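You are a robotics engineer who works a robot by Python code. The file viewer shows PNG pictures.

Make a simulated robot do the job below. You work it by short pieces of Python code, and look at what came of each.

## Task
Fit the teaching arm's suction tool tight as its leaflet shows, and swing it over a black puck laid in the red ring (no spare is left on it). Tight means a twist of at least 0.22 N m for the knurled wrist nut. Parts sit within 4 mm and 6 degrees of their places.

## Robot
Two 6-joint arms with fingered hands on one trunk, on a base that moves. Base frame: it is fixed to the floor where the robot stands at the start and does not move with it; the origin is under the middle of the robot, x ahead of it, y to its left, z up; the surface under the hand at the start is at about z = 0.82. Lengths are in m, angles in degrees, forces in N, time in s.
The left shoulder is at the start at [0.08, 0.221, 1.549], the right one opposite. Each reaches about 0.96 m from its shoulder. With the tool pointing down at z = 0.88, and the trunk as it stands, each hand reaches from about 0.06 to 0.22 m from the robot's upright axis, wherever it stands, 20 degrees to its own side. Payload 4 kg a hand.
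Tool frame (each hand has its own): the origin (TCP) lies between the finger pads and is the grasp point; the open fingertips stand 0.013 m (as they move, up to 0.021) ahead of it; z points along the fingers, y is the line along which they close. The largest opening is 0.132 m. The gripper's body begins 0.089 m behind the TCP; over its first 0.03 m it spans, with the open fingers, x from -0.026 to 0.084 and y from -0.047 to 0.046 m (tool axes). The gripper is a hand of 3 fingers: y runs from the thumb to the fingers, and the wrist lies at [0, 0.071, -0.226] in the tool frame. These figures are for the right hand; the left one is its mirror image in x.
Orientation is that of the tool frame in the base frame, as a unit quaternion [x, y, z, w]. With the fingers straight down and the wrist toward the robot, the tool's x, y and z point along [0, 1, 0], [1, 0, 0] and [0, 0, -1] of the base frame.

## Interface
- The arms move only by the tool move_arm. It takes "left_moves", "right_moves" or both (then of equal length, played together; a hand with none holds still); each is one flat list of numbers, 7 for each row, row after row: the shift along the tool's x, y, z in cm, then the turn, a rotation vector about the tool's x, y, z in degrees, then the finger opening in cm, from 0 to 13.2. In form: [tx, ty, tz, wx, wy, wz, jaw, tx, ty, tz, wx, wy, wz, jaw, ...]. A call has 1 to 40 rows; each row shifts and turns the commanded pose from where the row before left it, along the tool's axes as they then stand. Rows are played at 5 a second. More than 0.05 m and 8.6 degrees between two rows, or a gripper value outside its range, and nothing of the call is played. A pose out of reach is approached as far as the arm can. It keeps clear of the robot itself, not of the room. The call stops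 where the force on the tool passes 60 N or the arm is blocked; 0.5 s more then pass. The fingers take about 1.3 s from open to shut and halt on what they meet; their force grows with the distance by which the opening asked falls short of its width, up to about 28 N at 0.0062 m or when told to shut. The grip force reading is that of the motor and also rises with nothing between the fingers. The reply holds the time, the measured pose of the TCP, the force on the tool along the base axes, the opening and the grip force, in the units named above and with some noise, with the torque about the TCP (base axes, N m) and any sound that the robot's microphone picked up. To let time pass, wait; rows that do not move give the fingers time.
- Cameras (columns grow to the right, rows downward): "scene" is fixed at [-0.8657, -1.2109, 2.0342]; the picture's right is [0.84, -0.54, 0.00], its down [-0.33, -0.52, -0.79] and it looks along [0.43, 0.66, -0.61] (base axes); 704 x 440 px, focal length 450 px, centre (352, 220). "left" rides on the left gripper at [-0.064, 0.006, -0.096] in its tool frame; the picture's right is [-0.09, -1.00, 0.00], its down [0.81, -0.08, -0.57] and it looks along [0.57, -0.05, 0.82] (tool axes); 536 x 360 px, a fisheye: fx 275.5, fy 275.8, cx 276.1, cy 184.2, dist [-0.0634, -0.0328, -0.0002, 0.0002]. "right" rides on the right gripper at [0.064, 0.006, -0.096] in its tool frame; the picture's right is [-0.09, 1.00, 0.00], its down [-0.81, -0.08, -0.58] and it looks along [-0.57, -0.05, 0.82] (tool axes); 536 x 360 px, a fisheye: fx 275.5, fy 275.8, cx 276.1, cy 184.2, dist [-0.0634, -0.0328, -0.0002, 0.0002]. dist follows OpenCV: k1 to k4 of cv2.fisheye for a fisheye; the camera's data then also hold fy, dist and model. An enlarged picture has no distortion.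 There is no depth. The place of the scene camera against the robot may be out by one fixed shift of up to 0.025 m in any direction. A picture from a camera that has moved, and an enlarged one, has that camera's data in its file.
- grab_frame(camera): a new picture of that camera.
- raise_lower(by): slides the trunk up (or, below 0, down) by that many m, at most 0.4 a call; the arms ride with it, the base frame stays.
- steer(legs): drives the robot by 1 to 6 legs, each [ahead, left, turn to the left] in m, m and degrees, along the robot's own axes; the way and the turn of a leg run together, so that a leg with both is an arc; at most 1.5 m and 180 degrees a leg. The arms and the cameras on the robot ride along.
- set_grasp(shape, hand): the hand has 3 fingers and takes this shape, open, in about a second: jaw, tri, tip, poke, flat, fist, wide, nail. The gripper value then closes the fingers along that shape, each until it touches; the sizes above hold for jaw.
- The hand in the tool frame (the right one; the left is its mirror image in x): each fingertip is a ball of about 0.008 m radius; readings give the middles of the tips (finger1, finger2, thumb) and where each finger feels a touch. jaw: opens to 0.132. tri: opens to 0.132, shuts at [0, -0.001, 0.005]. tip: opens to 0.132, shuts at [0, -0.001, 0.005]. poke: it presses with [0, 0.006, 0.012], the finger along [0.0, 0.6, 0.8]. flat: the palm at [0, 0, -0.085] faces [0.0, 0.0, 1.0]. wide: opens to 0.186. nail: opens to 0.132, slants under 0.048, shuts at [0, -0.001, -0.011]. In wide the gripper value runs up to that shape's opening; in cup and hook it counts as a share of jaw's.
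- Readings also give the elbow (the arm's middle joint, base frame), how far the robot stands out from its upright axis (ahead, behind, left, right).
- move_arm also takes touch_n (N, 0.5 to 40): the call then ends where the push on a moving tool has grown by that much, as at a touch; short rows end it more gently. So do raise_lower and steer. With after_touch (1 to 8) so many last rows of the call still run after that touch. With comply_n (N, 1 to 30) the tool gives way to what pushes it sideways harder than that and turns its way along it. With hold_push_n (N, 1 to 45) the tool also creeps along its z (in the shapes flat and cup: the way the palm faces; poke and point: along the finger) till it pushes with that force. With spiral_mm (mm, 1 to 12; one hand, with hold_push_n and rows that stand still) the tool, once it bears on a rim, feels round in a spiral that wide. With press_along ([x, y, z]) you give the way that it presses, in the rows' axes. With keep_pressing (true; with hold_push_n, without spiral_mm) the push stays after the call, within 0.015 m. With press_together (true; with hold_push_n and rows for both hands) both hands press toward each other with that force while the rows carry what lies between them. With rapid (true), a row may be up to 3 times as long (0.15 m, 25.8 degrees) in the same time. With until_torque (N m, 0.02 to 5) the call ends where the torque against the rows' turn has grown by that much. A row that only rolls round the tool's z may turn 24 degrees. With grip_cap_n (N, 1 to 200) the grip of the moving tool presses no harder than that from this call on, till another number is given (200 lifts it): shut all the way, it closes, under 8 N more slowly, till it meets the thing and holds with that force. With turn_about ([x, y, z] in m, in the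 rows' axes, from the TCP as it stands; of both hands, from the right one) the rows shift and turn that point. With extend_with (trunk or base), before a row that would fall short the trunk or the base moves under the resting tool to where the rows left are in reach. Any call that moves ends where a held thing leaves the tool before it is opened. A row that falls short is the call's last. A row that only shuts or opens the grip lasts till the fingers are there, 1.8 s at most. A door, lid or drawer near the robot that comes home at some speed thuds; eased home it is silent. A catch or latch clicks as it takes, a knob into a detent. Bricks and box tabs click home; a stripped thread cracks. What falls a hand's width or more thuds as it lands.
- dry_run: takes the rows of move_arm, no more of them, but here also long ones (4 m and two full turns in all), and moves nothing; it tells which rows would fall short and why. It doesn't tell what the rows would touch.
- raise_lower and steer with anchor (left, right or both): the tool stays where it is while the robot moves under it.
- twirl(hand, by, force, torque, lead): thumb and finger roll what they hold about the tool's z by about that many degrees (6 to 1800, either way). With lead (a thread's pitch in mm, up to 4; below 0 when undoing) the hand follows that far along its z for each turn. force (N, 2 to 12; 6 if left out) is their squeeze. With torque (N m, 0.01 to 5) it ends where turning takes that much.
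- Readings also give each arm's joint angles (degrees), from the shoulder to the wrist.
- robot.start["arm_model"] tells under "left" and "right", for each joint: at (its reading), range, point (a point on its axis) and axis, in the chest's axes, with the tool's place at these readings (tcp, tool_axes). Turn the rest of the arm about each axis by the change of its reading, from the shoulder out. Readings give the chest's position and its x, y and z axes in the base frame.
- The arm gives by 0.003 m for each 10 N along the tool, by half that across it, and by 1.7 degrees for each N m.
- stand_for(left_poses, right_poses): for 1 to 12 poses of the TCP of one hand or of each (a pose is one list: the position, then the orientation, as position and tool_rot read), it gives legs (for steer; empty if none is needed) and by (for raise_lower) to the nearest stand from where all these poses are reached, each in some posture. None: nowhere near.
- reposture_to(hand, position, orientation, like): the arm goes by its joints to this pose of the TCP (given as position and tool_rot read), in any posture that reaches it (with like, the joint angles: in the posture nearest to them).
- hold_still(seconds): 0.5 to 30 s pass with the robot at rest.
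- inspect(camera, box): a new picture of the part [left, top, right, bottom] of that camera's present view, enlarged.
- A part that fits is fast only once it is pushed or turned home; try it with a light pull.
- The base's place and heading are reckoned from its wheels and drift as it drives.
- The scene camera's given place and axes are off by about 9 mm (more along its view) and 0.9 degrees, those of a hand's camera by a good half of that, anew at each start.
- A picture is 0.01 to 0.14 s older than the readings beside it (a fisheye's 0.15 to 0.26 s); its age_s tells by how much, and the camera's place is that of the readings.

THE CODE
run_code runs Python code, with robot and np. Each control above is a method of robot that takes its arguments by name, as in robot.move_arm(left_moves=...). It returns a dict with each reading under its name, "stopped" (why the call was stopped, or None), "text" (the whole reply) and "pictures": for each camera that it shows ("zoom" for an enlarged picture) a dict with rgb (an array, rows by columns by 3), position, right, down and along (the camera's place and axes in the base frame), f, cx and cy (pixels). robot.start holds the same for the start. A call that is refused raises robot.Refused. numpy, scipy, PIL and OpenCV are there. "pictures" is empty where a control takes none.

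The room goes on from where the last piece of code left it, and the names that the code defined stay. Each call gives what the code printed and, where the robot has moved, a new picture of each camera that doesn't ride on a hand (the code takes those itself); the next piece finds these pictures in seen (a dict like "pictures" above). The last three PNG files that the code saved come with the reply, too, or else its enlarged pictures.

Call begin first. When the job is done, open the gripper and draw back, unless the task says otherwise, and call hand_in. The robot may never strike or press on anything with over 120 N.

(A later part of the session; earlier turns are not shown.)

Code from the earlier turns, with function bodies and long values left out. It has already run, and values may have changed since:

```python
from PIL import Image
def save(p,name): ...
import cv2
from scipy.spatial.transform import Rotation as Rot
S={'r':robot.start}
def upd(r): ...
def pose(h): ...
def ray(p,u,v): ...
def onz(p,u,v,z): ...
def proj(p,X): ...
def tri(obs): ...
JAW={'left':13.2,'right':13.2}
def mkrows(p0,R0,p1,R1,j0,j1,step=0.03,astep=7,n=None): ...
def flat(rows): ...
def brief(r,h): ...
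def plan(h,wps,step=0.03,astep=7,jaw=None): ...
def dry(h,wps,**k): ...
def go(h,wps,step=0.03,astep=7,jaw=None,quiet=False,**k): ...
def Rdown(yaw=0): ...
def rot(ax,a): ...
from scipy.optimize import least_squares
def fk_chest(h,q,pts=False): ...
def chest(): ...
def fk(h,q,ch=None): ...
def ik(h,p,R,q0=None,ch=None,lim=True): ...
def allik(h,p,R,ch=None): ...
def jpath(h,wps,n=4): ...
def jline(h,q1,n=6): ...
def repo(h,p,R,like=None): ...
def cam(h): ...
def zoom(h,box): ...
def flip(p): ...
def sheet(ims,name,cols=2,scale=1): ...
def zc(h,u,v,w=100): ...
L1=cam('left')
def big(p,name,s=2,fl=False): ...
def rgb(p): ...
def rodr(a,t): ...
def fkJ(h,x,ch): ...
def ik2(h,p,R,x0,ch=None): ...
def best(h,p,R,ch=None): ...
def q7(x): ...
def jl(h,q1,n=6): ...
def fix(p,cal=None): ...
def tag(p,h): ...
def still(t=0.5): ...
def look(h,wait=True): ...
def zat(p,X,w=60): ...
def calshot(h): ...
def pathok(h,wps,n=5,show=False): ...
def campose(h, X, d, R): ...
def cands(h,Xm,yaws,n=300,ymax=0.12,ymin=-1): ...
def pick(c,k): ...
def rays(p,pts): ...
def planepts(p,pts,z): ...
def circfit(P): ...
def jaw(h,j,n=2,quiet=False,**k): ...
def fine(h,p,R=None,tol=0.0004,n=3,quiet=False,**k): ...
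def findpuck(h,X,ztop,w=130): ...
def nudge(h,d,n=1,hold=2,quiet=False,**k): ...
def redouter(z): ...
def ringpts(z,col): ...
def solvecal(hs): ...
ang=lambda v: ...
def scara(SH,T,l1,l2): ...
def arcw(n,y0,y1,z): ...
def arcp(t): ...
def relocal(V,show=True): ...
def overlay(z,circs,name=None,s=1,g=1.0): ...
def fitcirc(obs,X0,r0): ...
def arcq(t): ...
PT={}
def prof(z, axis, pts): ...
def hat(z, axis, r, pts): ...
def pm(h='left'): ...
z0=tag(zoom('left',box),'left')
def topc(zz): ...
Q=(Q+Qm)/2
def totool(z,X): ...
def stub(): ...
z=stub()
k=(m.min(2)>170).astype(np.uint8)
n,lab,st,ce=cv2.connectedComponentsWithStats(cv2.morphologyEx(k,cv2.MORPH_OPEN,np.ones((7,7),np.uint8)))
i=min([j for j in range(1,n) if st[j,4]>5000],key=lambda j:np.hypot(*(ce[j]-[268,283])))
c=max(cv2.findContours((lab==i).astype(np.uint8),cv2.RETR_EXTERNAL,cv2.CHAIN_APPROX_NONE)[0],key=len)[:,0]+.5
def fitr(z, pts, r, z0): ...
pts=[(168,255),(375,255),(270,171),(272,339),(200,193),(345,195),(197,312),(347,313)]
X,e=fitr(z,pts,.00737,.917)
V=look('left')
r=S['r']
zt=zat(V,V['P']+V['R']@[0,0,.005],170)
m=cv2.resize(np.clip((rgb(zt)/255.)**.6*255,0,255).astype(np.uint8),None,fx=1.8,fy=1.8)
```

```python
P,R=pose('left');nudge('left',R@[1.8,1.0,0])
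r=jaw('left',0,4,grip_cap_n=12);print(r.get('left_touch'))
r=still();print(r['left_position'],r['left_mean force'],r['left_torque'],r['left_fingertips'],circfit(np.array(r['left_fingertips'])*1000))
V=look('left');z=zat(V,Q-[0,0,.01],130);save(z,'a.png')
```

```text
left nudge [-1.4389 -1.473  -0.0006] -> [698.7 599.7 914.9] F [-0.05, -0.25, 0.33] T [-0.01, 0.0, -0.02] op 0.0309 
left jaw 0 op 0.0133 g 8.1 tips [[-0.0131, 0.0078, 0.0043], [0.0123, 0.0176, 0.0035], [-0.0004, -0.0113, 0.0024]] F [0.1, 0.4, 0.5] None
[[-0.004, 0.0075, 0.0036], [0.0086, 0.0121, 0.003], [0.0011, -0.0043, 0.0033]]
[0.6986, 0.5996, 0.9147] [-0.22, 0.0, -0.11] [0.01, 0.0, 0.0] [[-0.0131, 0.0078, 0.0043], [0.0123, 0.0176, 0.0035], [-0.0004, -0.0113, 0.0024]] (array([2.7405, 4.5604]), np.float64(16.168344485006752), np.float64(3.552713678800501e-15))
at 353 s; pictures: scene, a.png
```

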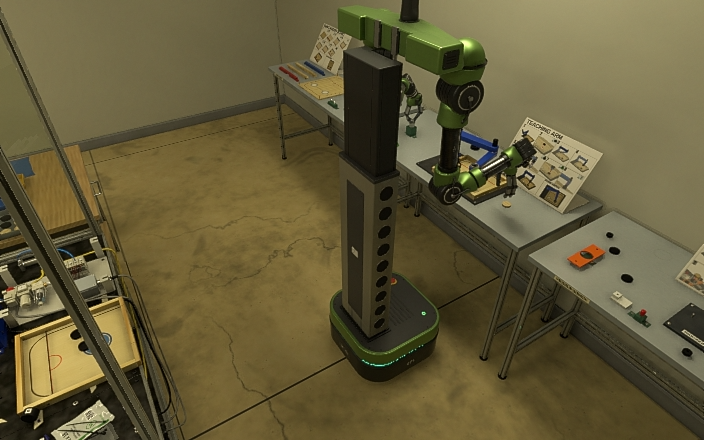

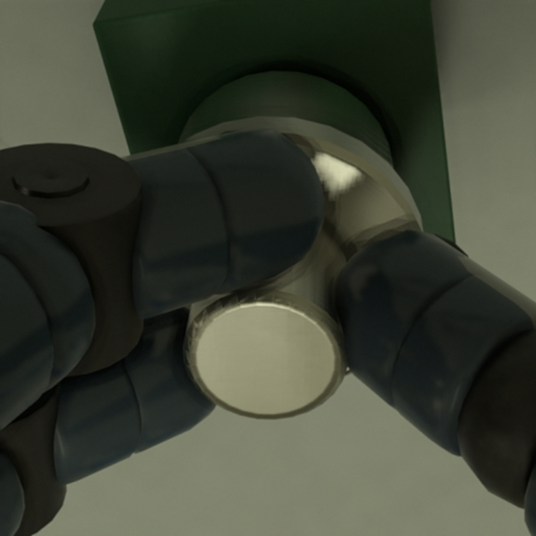

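```python
pts=[(196,358),(336,358),(265,303),(268,414),(217,320),(316,320),(218,397),(317,398)]
X,e=fitr(z,pts,.00737,.917);print(X,e,totool(z,X)*1000)
for dz in (-.005,-.0033,-.002):
    zz=z['P'][2]-dz;cc,r_,sd=circfit(planepts(z,pts,zz)*1000);print(dz,cc,r_,sd,totool(z,np.r_[cc/1000,zz])*1000)
jaw('left',3.0)
V=look('left');z=zat(V,V['P']+V['R']@[0,0,.005],130);save(z,'a.png');print(V['P'])
```

```text
[0.6965 0.5995 0.9201] 0.06930797670338189 [ 0.605   2.0358 -5.4147]
-0.005 [696.4021 599.2395] 7.403746362241564 0.06963619744487574 [ 0.9207  2.0333 -4.9979]
-0.0033 [696.0749 597.994 ] 7.542672146382291 0.07094286880563855 [ 2.2104  2.018  -3.2995]
-0.002 [695.8248 597.0416] 7.648909510713288 0.07194208808141078 [ 3.1967  2.0064 -2.0007]
left jaw 3.0 op 0.03 g 0.1 tips [[-0.0114, 0.022, 0.0053], [0.0114, 0.0231, 0.0061], [-0.0002, -0.0233, 0.0046]] F [0.5, -0.6, -1.2] None
[0.6986 0.5996 0.9148]
at 355 s; pictures: scene, a.png
```

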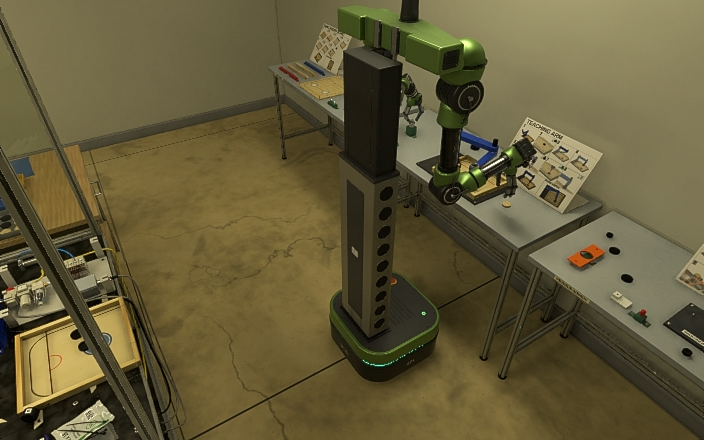

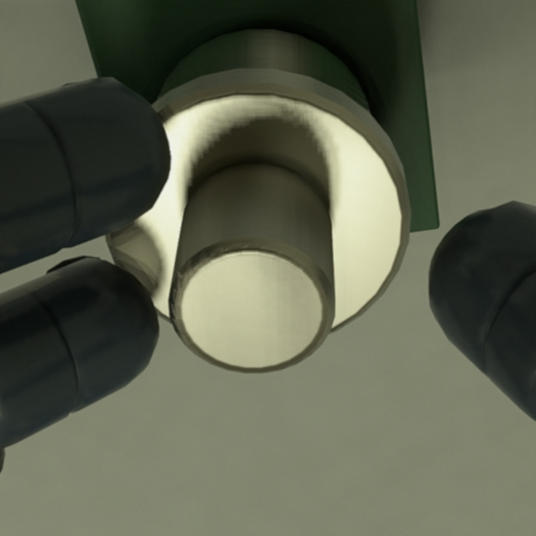

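```python
def centre_grip(h,open_cm,cap,first=None,tol=1.0,n=4,ytarget=2.0):
    d=first
    for i in range(n):
        if d is not None:
            P,R=pose(h);nudge(h,R@np.array([d[0],d[1],0]),quiet=True)
        r=jaw(h,0,3,quiet=True,grip_cap_n=cap);r=still()
        T=np.array(r[h+'_fingertips'])*1000;c,rr,_=circfit(T)
        print('tips',T.round(1).tolist(),'centre',c.round(1),round(rr,1),'F',r[h+'_mean force'],'g',r[h+'_grip_force'],'touch',r.get(h+'_touch'))
        if abs(c[0])<tol: return True
        if i==n-1: return False
        jaw(h,open_cm,quiet=True);d=(c[0]*0.8,np.clip((c[1]-ytarget)*0.5,-1,1))
centre_grip('left',3.0,12,first=(2.2,0.5))
V=look('left');z=zat(V,V['P']+V['R']@[0,0,.005],130);save(z,'a.png');print(V['P'])
```

```text
tips [[-12.2, 13.7, 4.8], [11.9, 11.1, 4.7], [-0.1, -12.1, 3.3]] centre [-1.1  3.1] 15.3 F [-0.51, 0.2, -0.04] g 12.2 touch [[-0.0066, 0.0097, 0.0049], [0.0064, 0.0078, 0.0043], [-0.001, -0.0065, 0.0035]]
tips [[-11.9, 12.4, 5.2], [12.1, 11.5, 4.9], [0.0, -12.2, 3.4]] centre [-0.2  2.9] 15.1 F [0.03, -0.03, -0.14] g 8.7 touch [[-0.0075, 0.009, 0.005], [0.0057, 0.0091, 0.0047], [-0.0009, -0.0063, 0.004]]
[0.6985 0.5991 0.9154]
at 363 s; pictures: scene, a.png
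```

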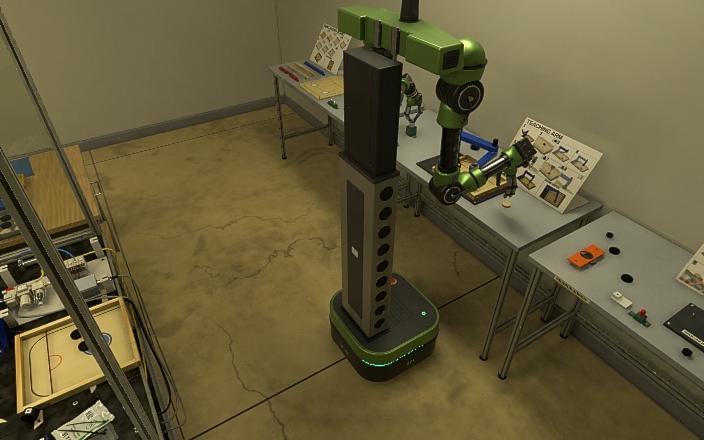

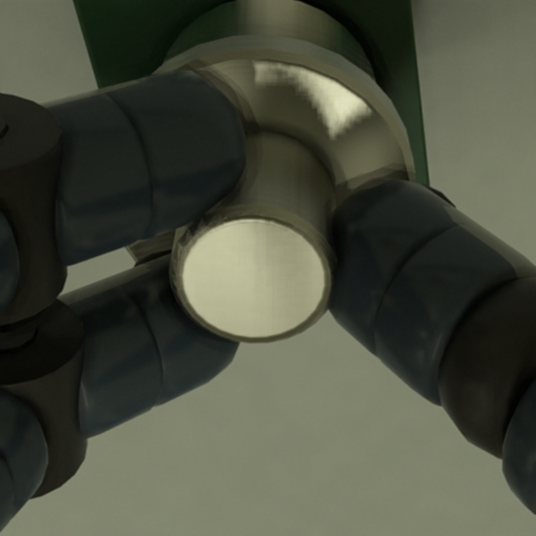

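```python
pts=[(182,278),(326,278),(253,219),(255,337),(203,237),(305,238),(204,319),(305,319)]
X,e=fitr(z,pts,.00737,.917);print(X,e,totool(z,X)*1000)
r=nudge('left',[0,0,6],3,3,grip_cap_n=14);print(r['left_fingertips'],r['left_grip_force'])
for i in range(3):
    r=nudge('left',[0,0,22],7,3,touch_n=5);print(r['left_fingertips'],r['left_grip_force'])
    if r['stopped']:break
V=look('left');z=zat(V,V['P']+V['R']@[0,0,.015],170);save(z,'a.png')
save(zoom('scene',[385,90,440,145]),'b.png')
```

```text
[0.6978 0.6032 0.918 ] 0.060131824741109584 [-3.7864  1.7841 -2.5616]
left nudge [0, 0, 6] -> [697.2 600.  922.4] F [-0.1, -0.02, -0.76] T [-0.03, -0.01, -0.01] op 0.0079 
[[-0.0122, 0.0135, 0.0035], [0.0117, 0.0101, 0.0067], [0.0, -0.0122, 0.0034]] 13.9
left nudge [0, 0, 22] -> [698.  600.1 943.1] F [-0.32, -0.54, -0.76] T [-0.02, 0.02, -0.04] op 0.008 
[[-0.0114, 0.012, 0.0036], [0.0121, 0.0112, 0.0048], [0.0, -0.0122, 0.0034]] 13.9
left nudge [0, 0, 22] -> [696.2 599.6 964.6] F [0.17, 0.16, -0.68] T [0.01, 0.03, 0.0] op 0.008 
[[-0.0114, 0.012, 0.0036], [0.0121, 0.0112, 0.0048], [0.0, -0.0122, 0.0034]] 13.8
left nudge [0, 0, 22] -> [697.7 597.5 986.7] F [-0.15, -0.02, -0.72] T [0.01, 0.02, -0.05] op 0.008 
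[[-0.0117, 0.0127, 0.0037], [0.0121, 0.0112, 0.0048], [0.0, -0.0122, 0.0034]] 14.1
at 371 s; pictures: scene, a.png, b.png
```

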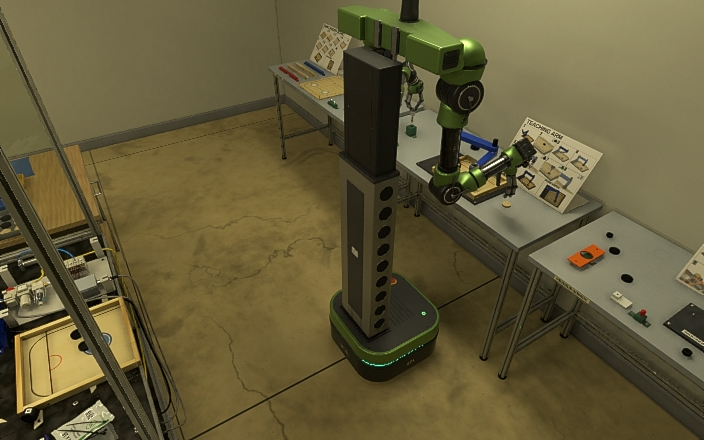

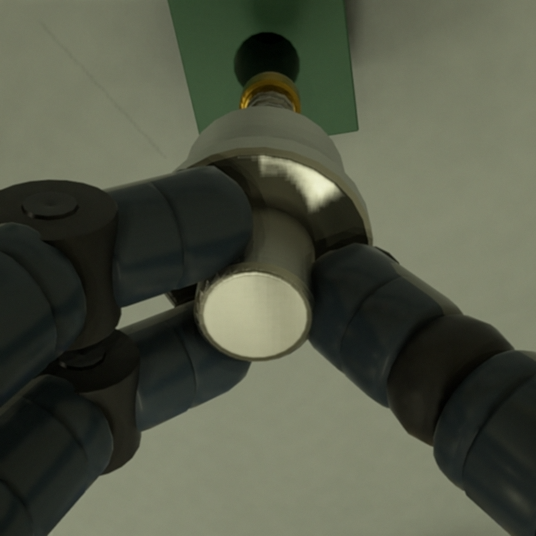

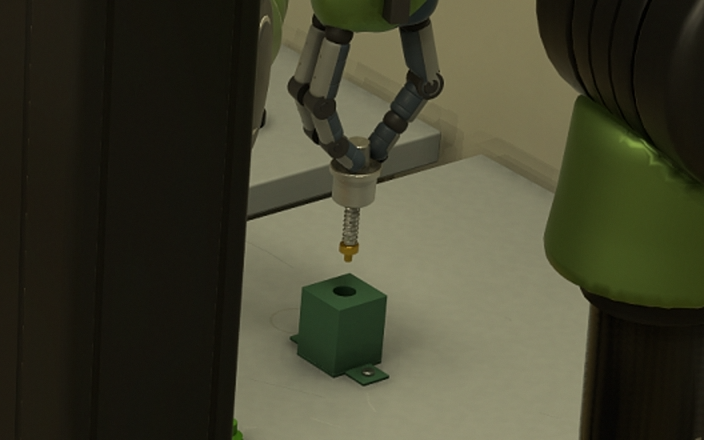

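```python
r=upd(robot.raise_lower(by=0.08));print(r['chest position'],r['left_position'],r['right_position'],r['left_opening'])
def camR(h,along,roll):
    s=1 if h=='right' else -1
    a=np.array([-0.57*s,-0.05,0.82]);a/=np.linalg.norm(a);rt=np.array([-0.09,s,0.]);rt-=a*(rt@a);rt/=np.linalg.norm(rt);Ct=np.array([rt,np.cross(a,rt),a]).T
    f=np.array(along,float);f/=np.linalg.norm(f);r_=np.cross(f,[0,0,1]);r_/=np.linalg.norm(r_);Cw=rot(f,roll)@np.array([r_,np.cross(f,r_),f]).T
    return Cw@Ct.T
def viewscan(h,X,az,el,d,ch=None,rolls=range(-180,180,20)):
    al=np.array([np.cos(np.radians(az))*np.cos(np.radians(el)),np.sin(np.radians(az))*np.cos(np.radians(el)),-np.sin(np.radians(el))]);o={}
    for ro in rolls:
        R=camR(h,al,ro);p=campose(h,X,d,R);x,m,Ps=best(h,p,R,ch)
        if m>3: print(ro,p.round(3),'y',R[:,1].round(2),'z',R[:,2].round(2),x.round(0),round(m),'wrist',Ps[4].round(2),'elb',Ps[2].round(2));o[ro]=(p,R,x)
    return o
vs=viewscan('right',[.585,.002,.97],90,10,0.23)
```

```text
[0.1033, 0.0022, 1.5459] [0.6998, 0.5976, 1.0651] [0.5306, -0.2177, 1.0409] 0.0074
-180 [ 0.585 -0.111  0.988] y [-1.   -0.06 -0.06] z [ 0.    0.71 -0.71] [  9.  -6.  98.  53. -59. 168.] 4 wrist [ 0.51 -0.28  1.14] elb [ 0.18 -0.22  1.17]
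-140 [ 0.584 -0.111  0.988] y [-0.81  0.05  0.58] z [-0.37  0.73 -0.57] [   7.    8.   84.   34.  -82. -156.] 16 wrist [ 0.61 -0.27  1.16] elb [ 0.27 -0.23  1.18]
-120 [ 0.583 -0.111  0.988] y [-0.56  0.09  0.82] z [-0.5   0.76 -0.43] [   7.   16.   71.   31.  -92. -146.] 23 wrist [ 0.66 -0.28  1.14] elb [ 0.32 -0.24  1.2 ]
-100 [ 0.583 -0.111  0.989] y [-0.25  0.12  0.96] z [-0.56  0.79 -0.24] [   7.   25.   52.   30.  -99. -137.] 16 wrist [ 0.69 -0.28  1.11] elb [ 0.37 -0.24  1.22]
80 [ 0.587 -0.111  0.991] y [ 0.25 -0.22 -0.94] z [ 0.56  0.83 -0.04] [  17.    5.   47.  120. -109.   33.] 6 wrist [ 0.48 -0.31  0.93] elb [ 0.24 -0.24  1.18]
100 [ 0.587 -0.111  0.99 ] y [-0.1  -0.22 -0.97] z [ 0.56  0.79 -0.24] [ 17.  -5.  67. 121. -89.  55.] 26 wrist [ 0.45 -0.3   0.98] elb [ 0.18 -0.22  1.17]
120 [ 0.587 -0.111  0.989] y [-0.43 -0.21 -0.88] z [ 0.5   0.76 -0.42] [ 16. -11.  82. 113. -70.  77.] 45 wrist [ 0.44 -0.3   1.02] elb [ 0.15 -0.21  1.17]
140 [ 0.587 -0.111  0.988] y [-0.72 -0.17 -0.68] z [ 0.37  0.73 -0.57] [ 14. -13.  92.  97. -57. 104.] 53 wrist [ 0.45 -0.29  1.07] elb [ 0.13 -0.21  1.17]
160 [ 0.586 -0.111  0.988] y [-0.91 -0.12 -0.39] z [ 0.2   0.71 -0.67] [ 11. -11.  97.  74. -52. 138.] 34 wrist [ 0.48 -0.28  1.11] elb [ 0.15 -0.21  1.17]
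at 373 s; pictures: scene
```

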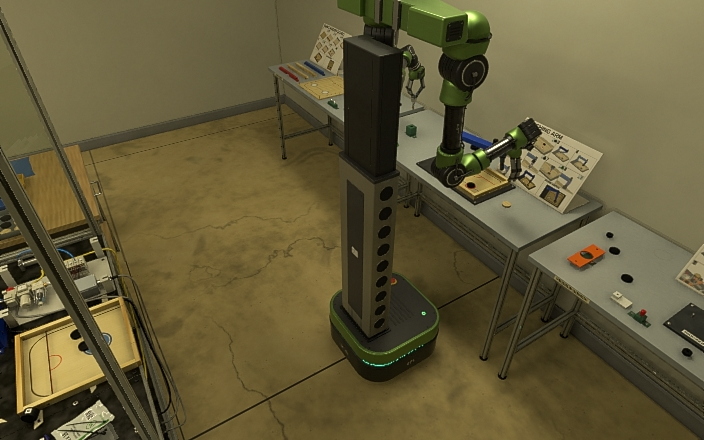

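```python
SIDE=vs[160]
W=[(SIDE[0]+[-0.01,-0.04,0.02],SIDE[1]),(SIDE[0],SIDE[1])];print(pathok('right',W,show=True))
WL=[([0.6,0.5,1.075],Rdown(150)),([0.54,0.3,1.075],Rdown(130)),([0.56,0.1,1.075],Rdown(112)),([0.585,0.002,1.075],Rdown(105))];print(pathok('left',WL,show=True))
jaw('right',13.2)
go('right',W)
go('left',WL,step=0.015,astep=4)
print(S['r']['left_fingertips'],S['r']['left_grip_force'])
VR=look('right');big(VR,'a.png',fl=True)
VL=look('left',False);big(VL,'b.png')
```

```text
[ 0.576 -0.151  1.008] [ 19. -11. 101.  73. -61. 139.] 33.0 19.4 wrist [ 0.47 -0.32  1.13] elb [ 0.14 -0.21  1.17]
[ 0.586 -0.111  0.988] [ 11. -11.  97.  74. -52. 138.] 34.2 19.4 wrist [ 0.48 -0.28  1.11] elb [ 0.15 -0.21  1.17]
19.412079738820296
[0.6   0.5   1.075] [ 41.  17.  96.  38. -96. 119.] 18.5 18.5 wrist [0.54 0.54 1.3 ] elb [0.29 0.32 1.2 ]
[0.54  0.3   1.075] [  23.   -2.  121.   39. -102.  121.] 13.5 13.3 wrist [0.49 0.35 1.3 ] elb [0.2  0.23 1.17]
[0.56  0.1   1.075] [ -9.   0. 118.  34. -94. 131.] 20.8 13.3 wrist [0.53 0.17 1.3 ] elb [0.22 0.22 1.17]
[0.585 0.002 1.075] [-21.   9. 108.  31. -90. 134.] 24.8 13.3 wrist [0.57 0.07 1.3 ] elb [0.27 0.19 1.18]
13.324628765053333
right jaw 13.2 op 0.1315 g 0.0 tips [[0.0112, 0.0743, 0.0049], [-0.0123, 0.0736, 0.0062], [-0.0007, -0.075, 0.004]] F [1.1, 0.9, 0.2] None
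right t 377.5 p [ 0.5874 -0.1109  0.9866] y [-0.91  -0.12  -0.396] z [ 0.198  0.714 -0.672] F [0.5, -0.5, -0.2] T [0.05, 0.04, 0.0] op 0.1315 g 0.0 J [11.5, -10.9, 0.0, 96.9, 74.2, -52.4, 137.0] STOP None
left t 388.4 p [0.5836 0.0015 1.0751] y [-0.262  0.965  0.006] z [-0.001  0.006 -1.   ] F [0.2, -0.5, -0.8] T [0.03, 0.03, 0.03] op 0.0078 g 13.8 J [-21.2, 8.2, 0.0, 108.7, 30.9, -90.4, 134.2] STOP None
[[-0.0124, 0.0135, 0.0035], [0.0118, 0.01, 0.0051], [0.0, -0.0122, 0.0034]] 13.8
at 389 s; pictures: scene, a.png, b.png
```

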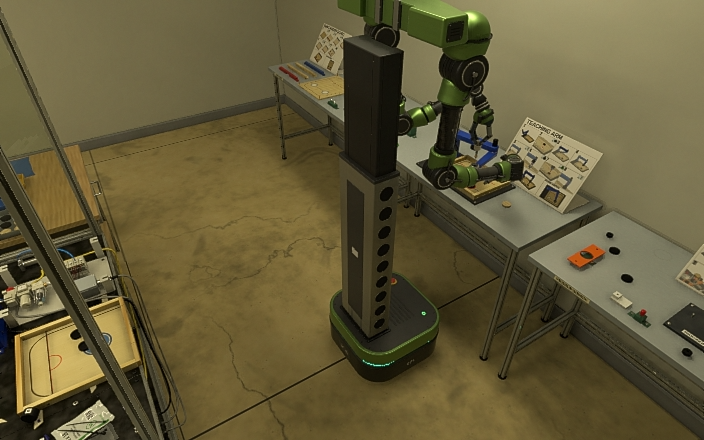

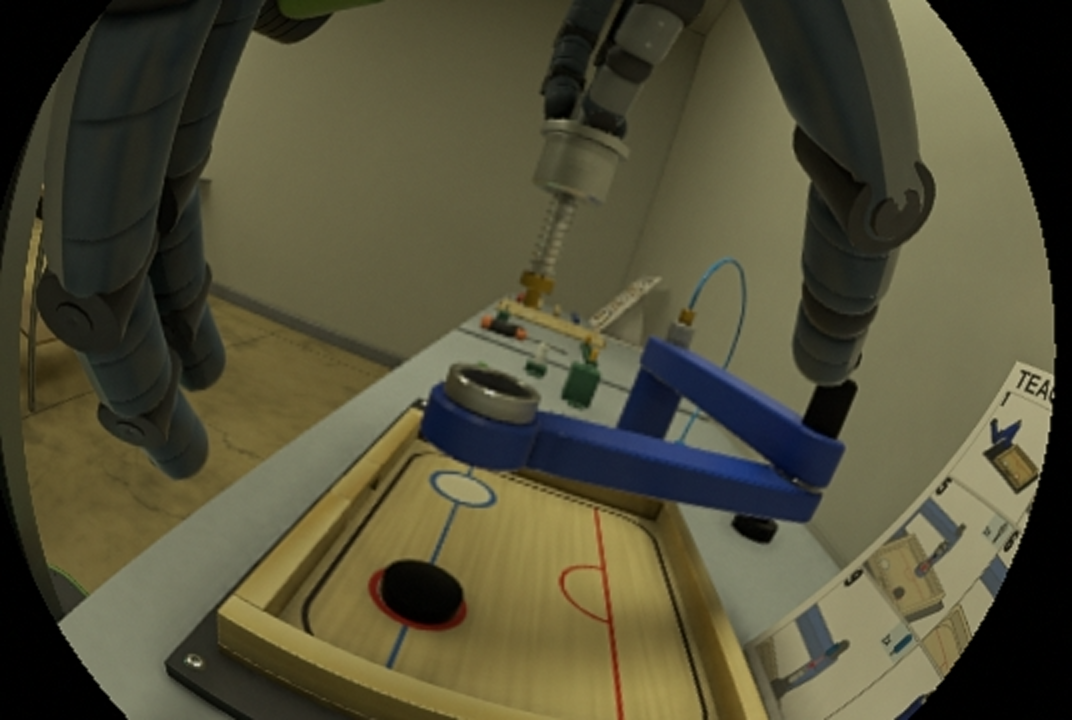

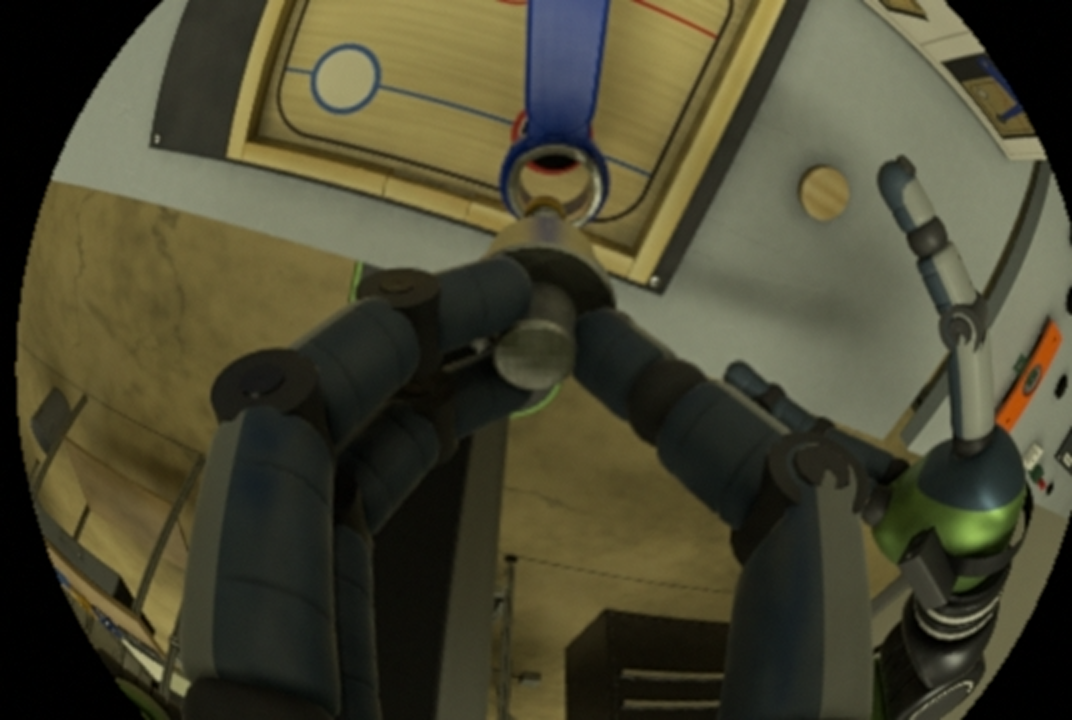

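```python
def rect(V,X,z0,z1,hw=30,k=6,g=0.8,grid=True,zm=None):
    X=np.array(X,float);d=X[:2]-V['position'][:2];d/=np.linalg.norm(d);s=np.array([d[1],-d[0],0])
    if zm is None:
        C=np.array([np.r_[X[:2],zz]+s*a*hw/1000 for zz in (z0,z1) for a in (-1,1)]);uv=proj(V,C);lo,hi=uv.min(0)-3,uv.max(0)+3
        c=(lo+hi)/2;w=(hi-lo).max()/2
        zm=tag(zoom(V['h'],[max(0,c[0]-w),max(0,c[1]-w),min(536,c[0]+w),min(360,c[1]+w)]),V['h'])
    W_,H_=int(2*hw*k),int((z1-z0)*1000*k)
    uu,vv=np.meshgrid((np.arange(W_)+.5)/k-hw,z1*1000-(np.arange(H_)+.5)/k)
    P=np.r_[X[:2],0]+np.outer(uu.ravel()/1000,s)+np.outer(vv.ravel()/1000,[0,0,1]);uv=(proj(zm,P)-.5).astype(np.float32)
    m=cv2.remap(rgb(zm),uv[:,0].reshape(H_,W_),uv[:,1].reshape(H_,W_),cv2.INTER_CUBIC)
    m=np.clip((m/255.)**g*255,0,255).astype(np.uint8);raw=m.copy()
    if grid:
        for zz in range(int(np.ceil(z0*100))*10,int(z1*1000)+1,10):
            y=int((z1*1000-zz)*k);cv2.line(m,(0,y),(12,y),(255,255,0),1);cv2.putText(m,str(zz),(14,y+4),0,.4,(255,255,0),1)
            for a in range(-hw//5*5,hw,5): cv2.circle(m,(int((a+hw)*k),y),2 if a==0 else 1,(255,0,255),-1)
    RECT[V['h']]=dict(raw=raw,s=s,hw=hw,k=k,z1=z1,X=X,zm=zm)
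    return m
RECT={}
def hcat(ims,name):
    H=max(i.shape[0] for i in ims);Image.fromarray(np.hstack([np.pad(i,((0,H-i.shape[0]),(0,6),(0,0))) for i in ims])).save(name)
WR=np.array([.5854,.0017,.952])
def both(z0,z1,hw=30,k=6,name='a.png',X=None,g=0.8):
    X=WR if X is None else X
    VR=look('right');VL=look('left',False)
    hcat([rect(VR,X,z0,z1,hw,k,g),rect(VL,X,z0,z1,hw,k,g)],name);print('s right',RECT['right']['s'].round(2),'s left',RECT['left']['s'].round(2),'P',VL['P'])
both(0.92,1.08)
```

```text
s right [1.   0.02 0.  ] s left [-0.33  0.94  0.  ] P [0.5835 0.0014 1.0754]
at 389 s; pictures: scene, a.png
```

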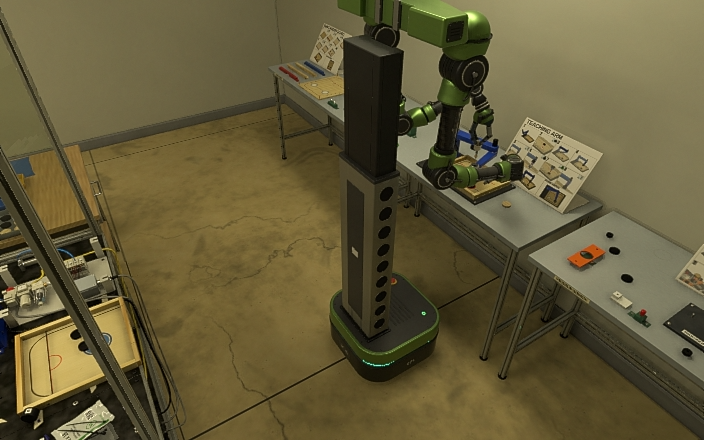

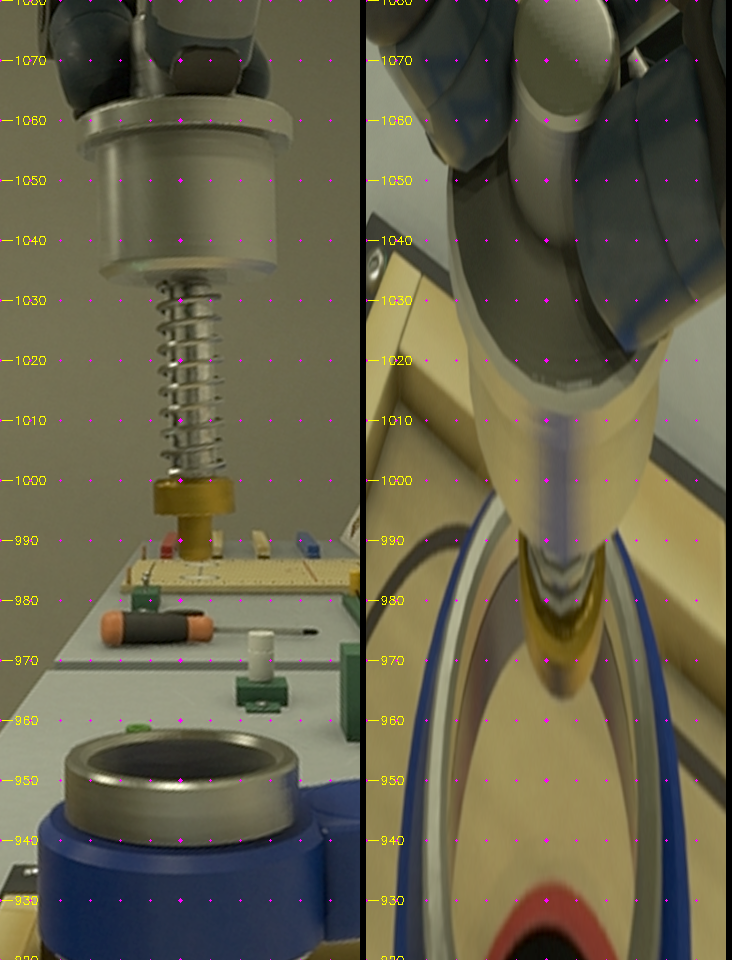

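```python
def turn(h,rv,about=None,d=(0,0,0),n=None,quiet=False,**k):
    P,R=pose(h);D=Rot.from_rotvec(np.radians(rv)).as_matrix();about=P if about is None else np.array(about)
    P1=about+D@(P-about)+np.array(d)/1000
    rows=mkrows(P,R,P1,D@R,JAW[h],JAW[h],0.01,3,n)+[[0,0,0,0,0,0,JAW[h]]]*2
    r=upd(robot.move_arm(**{h+'_moves':flat(rows)},**k))
    if not quiet: print(h,'turn ->',np.array(r[h+'_position'])*1000,'F',r.get(h+'_mean force'),r['stopped'] or '')
    return r
turn('left',[0,1.6,0],[.587,.005,1.035],[-1,-3.7,0])
nudge('left',[0,0,-72],14,touch_n=3)
both(0.90,1.02)
```

```text
left turn -> [ 585.1   -0.5 1075.2] F [-0.14, 0.15, -0.85] 
left nudge [0, 0, -72] -> [ 584.8    1.  1003. ] F [0.37, -0.16, -0.88] T [0.02, 0.02, -0.02] op 0.0071 
s right [1.   0.02 0.  ] s left [-0.3   0.95  0.  ] P [0.585  0.0009 1.0031]
at 394 s; pictures: scene, a.png
```

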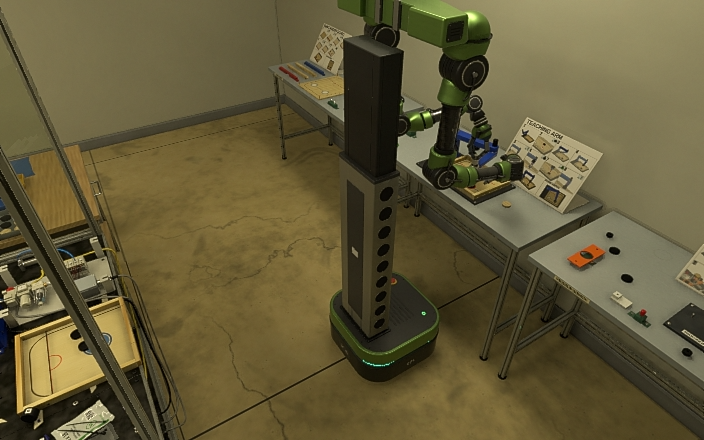

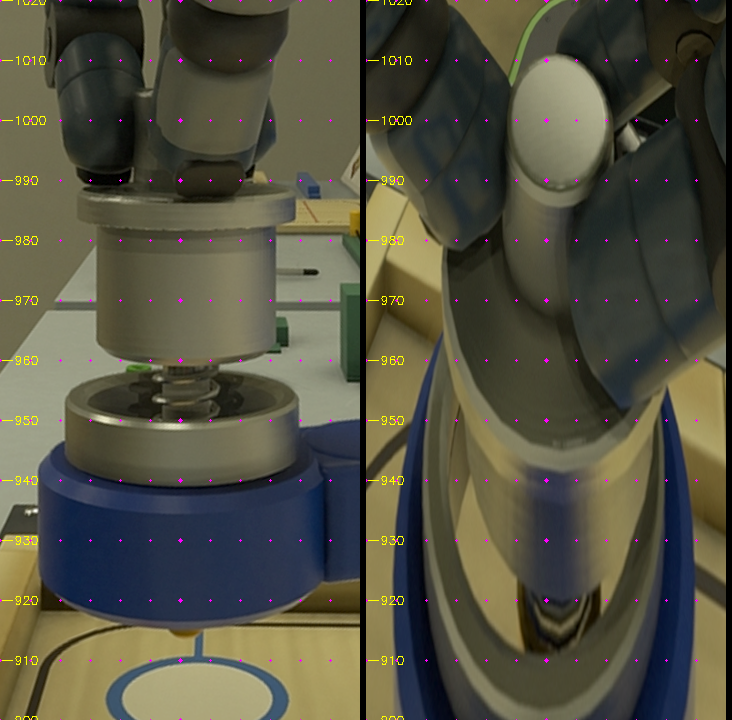

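```python
nudge('left',[-0.8,-2.4,-4],2,touch_n=3)
both(0.90,1.02)
```

```text
left nudge [-0.8, -2.4, -4] -> [583.9  -1.8 999.8] F [0.01, -0.07, -0.74] T [-0.02, -0.02, -0.03] op 0.0071 
s right [1.   0.02 0.  ] s left [-0.27  0.96  0.  ] P [ 0.5842 -0.0021  0.9998]
at 395 s; pictures: scene, a.png
```

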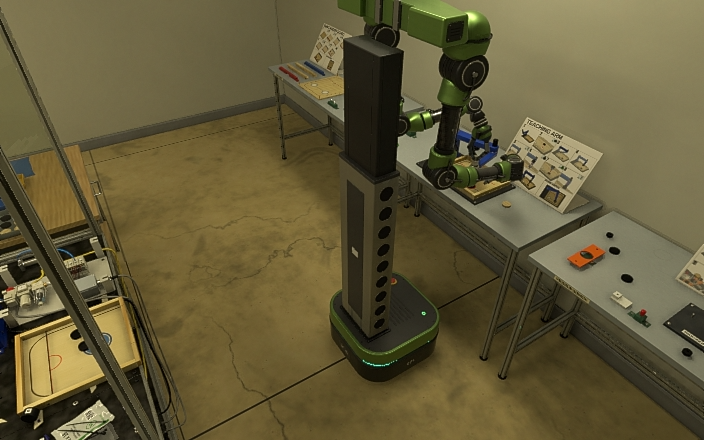

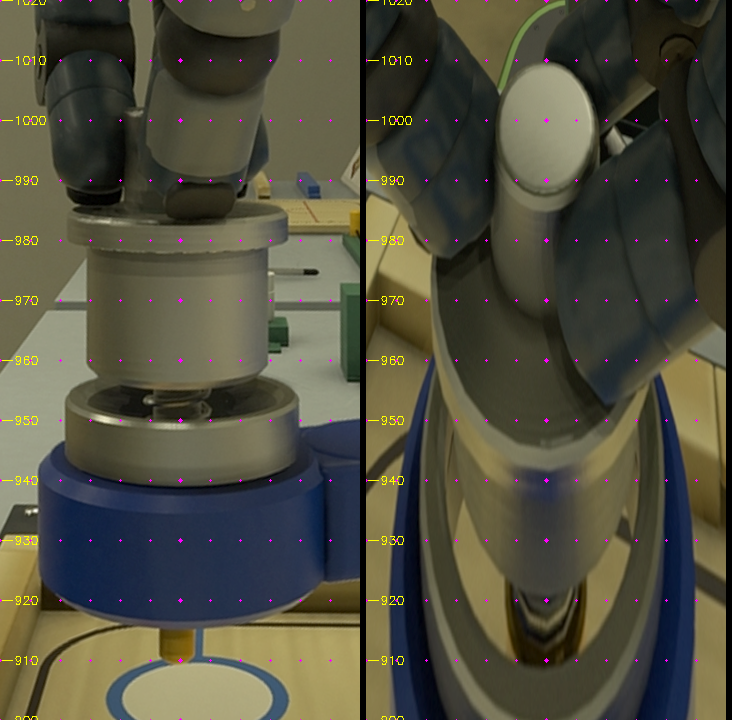

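```python
nudge('left',[0.5,0,-2],1)
r=nudge('left',[0,0,-12],8,touch_n=4)
if not r['stopped']: r=nudge('left',[0,0,-15],12,touch_n=4)
r=still();print(r['left_mean force'],r['left_position'],r['left_fingertips'])
both(0.87,1.0)
```

```text
left nudge [0.5, 0, -2] -> [584.1  -0.6 997.1] F [-0.02, -0.27, -0.57] T [-0.03, -0.02, 0.01] op 0.0071 
left nudge [0, 0, -12] -> [582.6  -2.8 986.1] F [-0.17, -0.06, -0.82] T [-0.03, -0.03, 0.05] op 0.0075 
left nudge [0, 0, -15] -> [584.4  -2.3 973.7] F [-0.46, -0.09, 2.88] T [0.01, 0.01, 0.01] op 0.008 stopped in row 14 (left hand): the force on the tool changed by as much as was asked; the commanded pose now lies on the row's line, as far along as the tool got
[-0.11, -0.19, -0.06] [0.5843, -0.0022, 0.9737] [[-0.012, 0.0116, 0.0044], [0.0118, 0.01, 0.0051], [0.0, -0.0122, 0.0034]]
s right [1.   0.02 0.  ] s left [-0.28  0.96  0.  ] P [ 0.5843 -0.0022  0.9737]
at 403 s; pictures: scene, a.png
```

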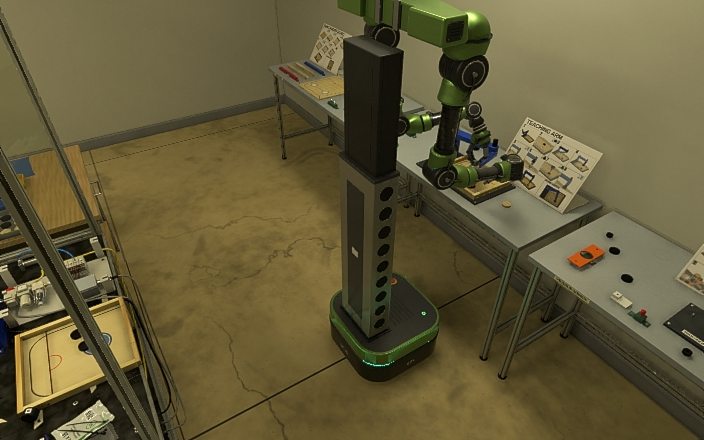

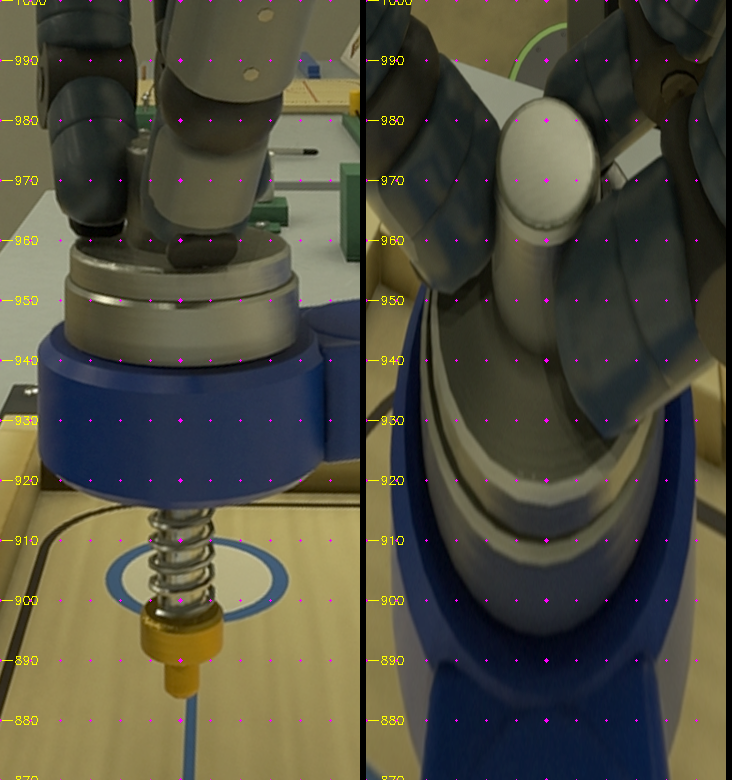

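```python
jaw('left',3.5)
nudge('left',[0,0,45],6)
W=[([0.52,0.1,1.08],Rdown(115)),([0.5,0.36,1.1],Rdown(140))];print(pathok('left',W,show=True));go('left',W)
VR=look('right');VL=look('left',False)
HR=zat(VR,[.77,.34,.98],110);save(HR,'a.png')
big(VL,'b.png')
save(zoom('scene',[370,170,620,330]),'c.png')
```

```text
left jaw 3.5 op 0.0349 g 0.0 tips [[-0.0119, 0.0268, 0.0064], [0.0122, 0.0243, 0.0053], [0.0012, -0.0269, 0.0045]] F [0.5, -0.1, -0.3] None
left nudge [0, 0, 45] -> [ 584.    -1.9 1017.9] F [-0.35, 0.32, 0.37] T [0.06, 0.01, 0.01] op 0.0349 
[0.52 0.1  1.08] [-10.  -6. 125.  32. -93. 134.] 21.9 21.9 wrist [0.49 0.16 1.31] elb [0.18 0.22 1.17]
[0.5  0.36 1.1 ] [  35.   -3.  126.   40. -106.  123.] 9.0 9.0 wrist [0.45 0.41 1.33] elb [0.19 0.23 1.17]
9.012200900116397
left t 409.3 p [0.5001 0.3597 1.1006] y [-0.765  0.643 -0.004] z [ 0.004 -0.003 -1.   ] F [-0.9, -0.1, 0.2] T [0.03, 0.01, 0.02] op 0.0349 g 0.0 J [35.3, -3.2, 0.0, 126.6, 40.6, -106.3, 122.7] STOP None
at 410 s; pictures: scene, a.png, b.png, c.png
```

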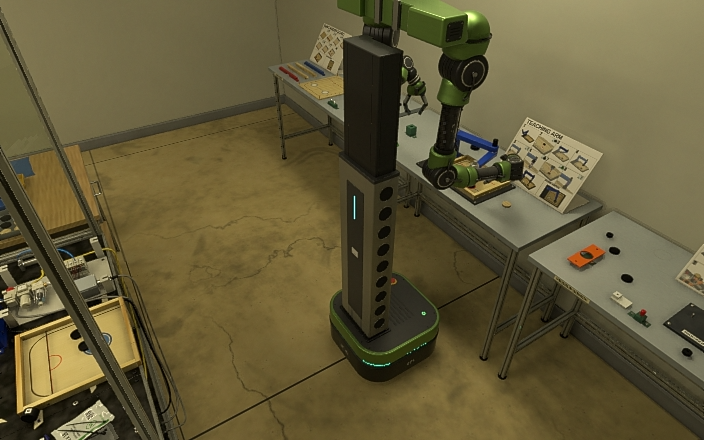

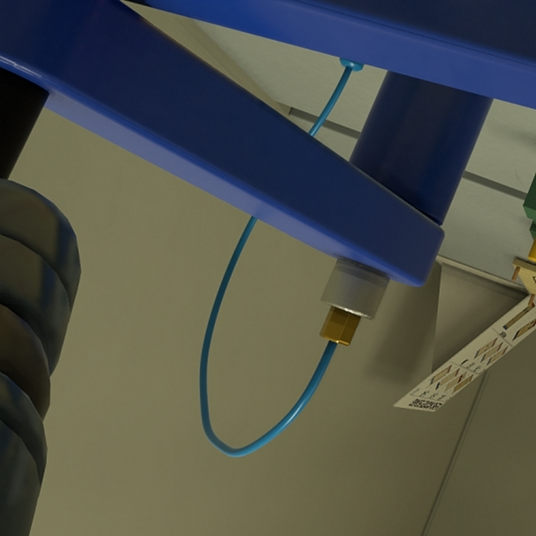

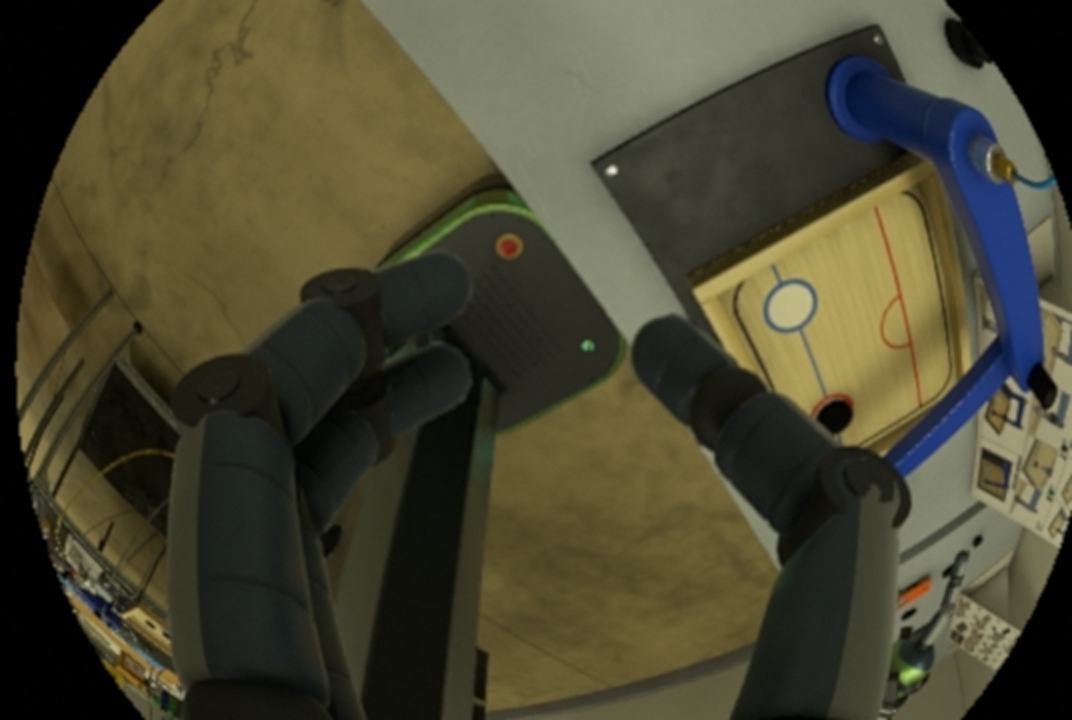

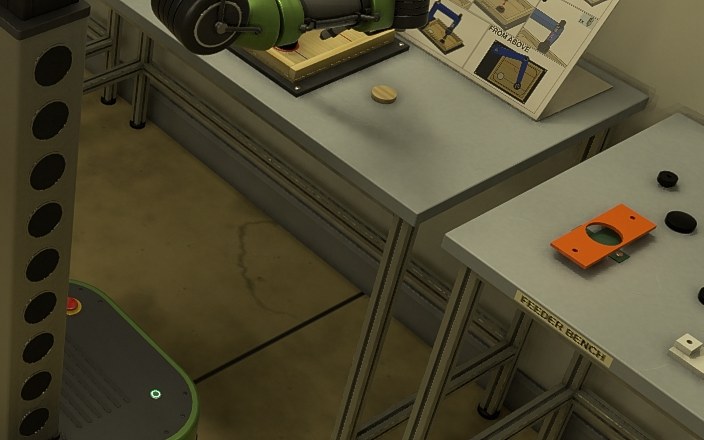

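```python
from scipy.interpolate import splprep,splev
cl=np.array([(395,505),(397,545),(430,585),(500,630),(580,648),(660,628),(690,575),(672,515),(635,470),(614,435)])/2
tck,_=splprep(cl.T,s=0);cl=np.array(splev(np.linspace(0,1,150),tck)).T
L1t=dict(L1)
HOSE=[]
for u,v in [(330,347),(300,405),(270,437),(235,454),(207,430),(204,370),(222,290),(252,220),(325,115),(348,70)]:
    b=sorted([(sum(tri([(HR,u,v),(L1t,a,b_)])[1]),i) for i,(a,b_) in enumerate(cl)])[0];X=tri([(HR,u,v),(L1t,*cl[b[1]])])[0];print(X.round(3),b);HOSE.append(X)
NUT=PT['nut']
for bx,by,cz in [(.22,.25,1.45),(.22,.25,1.40),(.25,.3,1.45),(.25,.3,1.5)]:
    ch=(np.array([bx,by,cz]),np.eye(3));print(bx,by,cz)
    for yaw in (-70,-90,-110):
        for zz in (0.84,1.05):
            x,m,Ps=best('right',np.r_[NUT[:2],zz],Rdown(yaw),ch);print('  ',yaw,zz,x.round(0),round(m),'wrist',Ps[4].round(2),'elb',Ps[2].round(2))
```

```text
[0.722 0.274 1.011] (0.8, 0)
[0.771 0.442 1.05 ] (0.4, 101)
[0.739 0.302 1.059] (0.4, 26)
[0.764 0.346 1.076] (0.0, 52)
[0.783 0.352 1.07 ] (1.0, 56)
[0.776 0.295 1.041] (0.2, 29)
[0.845 0.458 1.004] (0.2, 102)
[0.849 0.465 0.958] (0.0, 114)
[0.82  0.425 0.888] (0.6, 140)
[0.815 0.414 0.86 ] (0.6, 148)
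0.22 0.25 1.45
   -70 0.84 [-16.  61.  -5.  42. -67.  66.] -99 wrist [0.89 0.2  1.08] elb [0.6  0.12 1.24]
   -70 1.05 [ -16.   49.   53.   41. -102.   96.] 13 wrist [0.92 0.21 1.28] elb [0.59 0.12 1.24]
   -90 0.84 [-17.  45.  28.  41. -66.  93.] -99 wrist [0.88 0.2  1.07] elb [0.61 0.12 1.27]
   -90 1.05 [-17.  44.  63.  38. -93. 114.] 22 wrist [0.9  0.21 1.28] elb [0.57 0.11 1.21]
   -110 0.84 [-18.  46.  23.  41. -50. 106.] -2 wrist [0.87 0.21 1.07] elb [0.58 0.12 1.22]
   -110 1.05 [-18.  40.  70.  31. -84. 132.] 31 wrist [0.87 0.21 1.28] elb [0.55 0.11 1.19]
0.22 0.25 1.4
   -70 0.84 [-16.  67. -10.  43. -67.  66.] -99 wrist [0.91 0.21 1.07] elb [0.61 0.12 1.23]
   -70 1.05 [ -16.   51.   58.   42. -107.  100.] 8 wrist [0.92 0.21 1.28] elb [0.6  0.12 1.2 ]
   -90 0.84 [-17.  47.  31.  41. -70.  95.] 6 wrist [0.9  0.21 1.07] elb [0.58 0.11 1.17]
   -90 1.05 [-17.  47.  67.  38. -98. 118.] 17 wrist [0.9  0.21 1.28] elb [0.58 0.11 1.17]
   -110 0.84 [-18.  40.  45.  35. -62. 117.] 20 wrist [0.87 0.21 1.07] elb [0.55 0.11 1.14]
   -110 1.05 [-18.  43.  74.  31. -90. 135.] 25 wrist [0.87 0.21 1.28] elb [0.57 0.12 1.15]
0.25 0.3 1.45
   -70 0.84 [-13.  52.  11.  41. -74.  67.] -99 wrist [0.92 0.21 1.07] elb [0.63 0.15 1.24]
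   -70 1.05 [ -13.   41.   69.   43. -110.   98.] 5 wrist [0.92 0.21 1.28] elb [0.59 0.14 1.19]
   -90 0.84 [-13.  38.  39.  41. -72.  91.] 14 wrist [0.9  0.21 1.07] elb [0.58 0.14 1.18]
   -90 1.05 [ -13.   37.   76.   40. -100.  115.] 15 wrist [0.9  0.21 1.28] elb [0.57 0.14 1.17]
   -110 0.84 [-14.  32.  50.  37. -62. 112.] 25 wrist [0.87 0.21 1.07] elb [0.55 0.13 1.15]
   -110 1.05 [-14.  33.  82.  32. -91. 132.] 24 wrist [0.87 0.21 1.28] elb [0.56 0.14 1.16]
0.25 0.3 1.5
   -70 0.84 [-13.  54.   0.  42. -67.  62.] -99 wrist [0.89 0.21 1.08] elb [0.6  0.14 1.25]
   -70 1.05 [ -13.   40.   63.   41. -105.   93.] 10 wrist [0.92 0.21 1.28] elb [0.59 0.14 1.24]
   -90 0.84 [-13.  57.  -9.  51. -52.  69.] -99 wrist [0.89 0.21 1.07] elb [0.62 0.14 1.27]
   -90 1.05 [-13.  35.  71.  39. -94. 110.] 21 wrist [0.9  0.21 1.28] elb [0.57 0.13 1.22]
   -110 0.84 [-14.  38.  31.  43. -52. 102.] 6 wrist [0.87 0.21 1.07] elb [0.58 0.14 1.23]
   -110 1.05 [-14.  31.  78.  32. -85. 128.] 30 wrist [0.87 0.21 1.28] elb [0.55 0.13 1.2 ]
at 410 s; pictures: none, as the robot has not moved
```

```python
W=[(SIDE[0]+[-0.03,-0.06,0.04],SIDE[1]),([0.46,-0.2,1.085],Rdown(-135))];print(pathok('right',W,show=True))
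WL=[([0.44,0.40,1.09],Rdown(165))];print(pathok('left',WL,show=True))
go('right',W);jaw('right',7.5);go('left',WL)
bx,by,hd=S['r']['robot x, y, heading']
r=upd(robot.steer(legs=[[0,0.30-by,0],[0.25-bx,0,0]]));print(r['robot x, y, heading'],r['stopped'],r['right_position'],r['left_position'])
```

```text
[ 0.556 -0.171  1.028] [ 24. -13. 106.  72. -66. 141.] 31.3 31.3 wrist [ 0.45 -0.34  1.15] elb [ 0.13 -0.2   1.17]
[ 0.46  -0.2    1.085] [  7. -18. 137.  30. -91. 136.] 9.8 9.8 wrist [ 0.41 -0.25  1.31] elb [ 0.09 -0.21  1.18]
9.836913711563511
[0.44 0.4  1.09] [ 46. -11. 132.  34. -97. 131.] 14.9 10.8 wrist [0.37 0.42 1.32] elb [0.15 0.2  1.17]
10.84350027706894
right t 413.3 p [ 0.4575 -0.1991  1.0834] y [-0.706 -0.708 -0.002] z [ 0.001  0.002 -1.   ] F [-0.1, -0.2, -0.1] T [0.01, -0.03, -0.02] op 0.1315 g 0.1 J [6.8, -19.5, 0.0, 137.8, 30.5, -90.7, 136.1] STOP None
right jaw 7.5 op 0.0746 g 0.0 tips [[0.0122, 0.045, 0.0054], [-0.0122, 0.0451, 0.0061], [0.0006, -0.0462, 0.0039]] F [-0.6, -1.2, 1.6] None
left t 416.8 p [0.4372 0.4035 1.0902] y [-0.967  0.255 -0.001] z [ 0.002  0.001 -1.   ] F [-0.7, 0.2, -0.5] T [0.01, -0.02, 0.0] op 0.0349 g 0.0 J [46.6, -11.6, 0.0, 132.8, 34.6, -97.5, 130.7] STOP None
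[0.2565, 0.296, -0.9] None [0.6105, 0.0878, 1.0823] [0.5996, 0.6871, 1.0906]
at 420 s; pictures: scene
```

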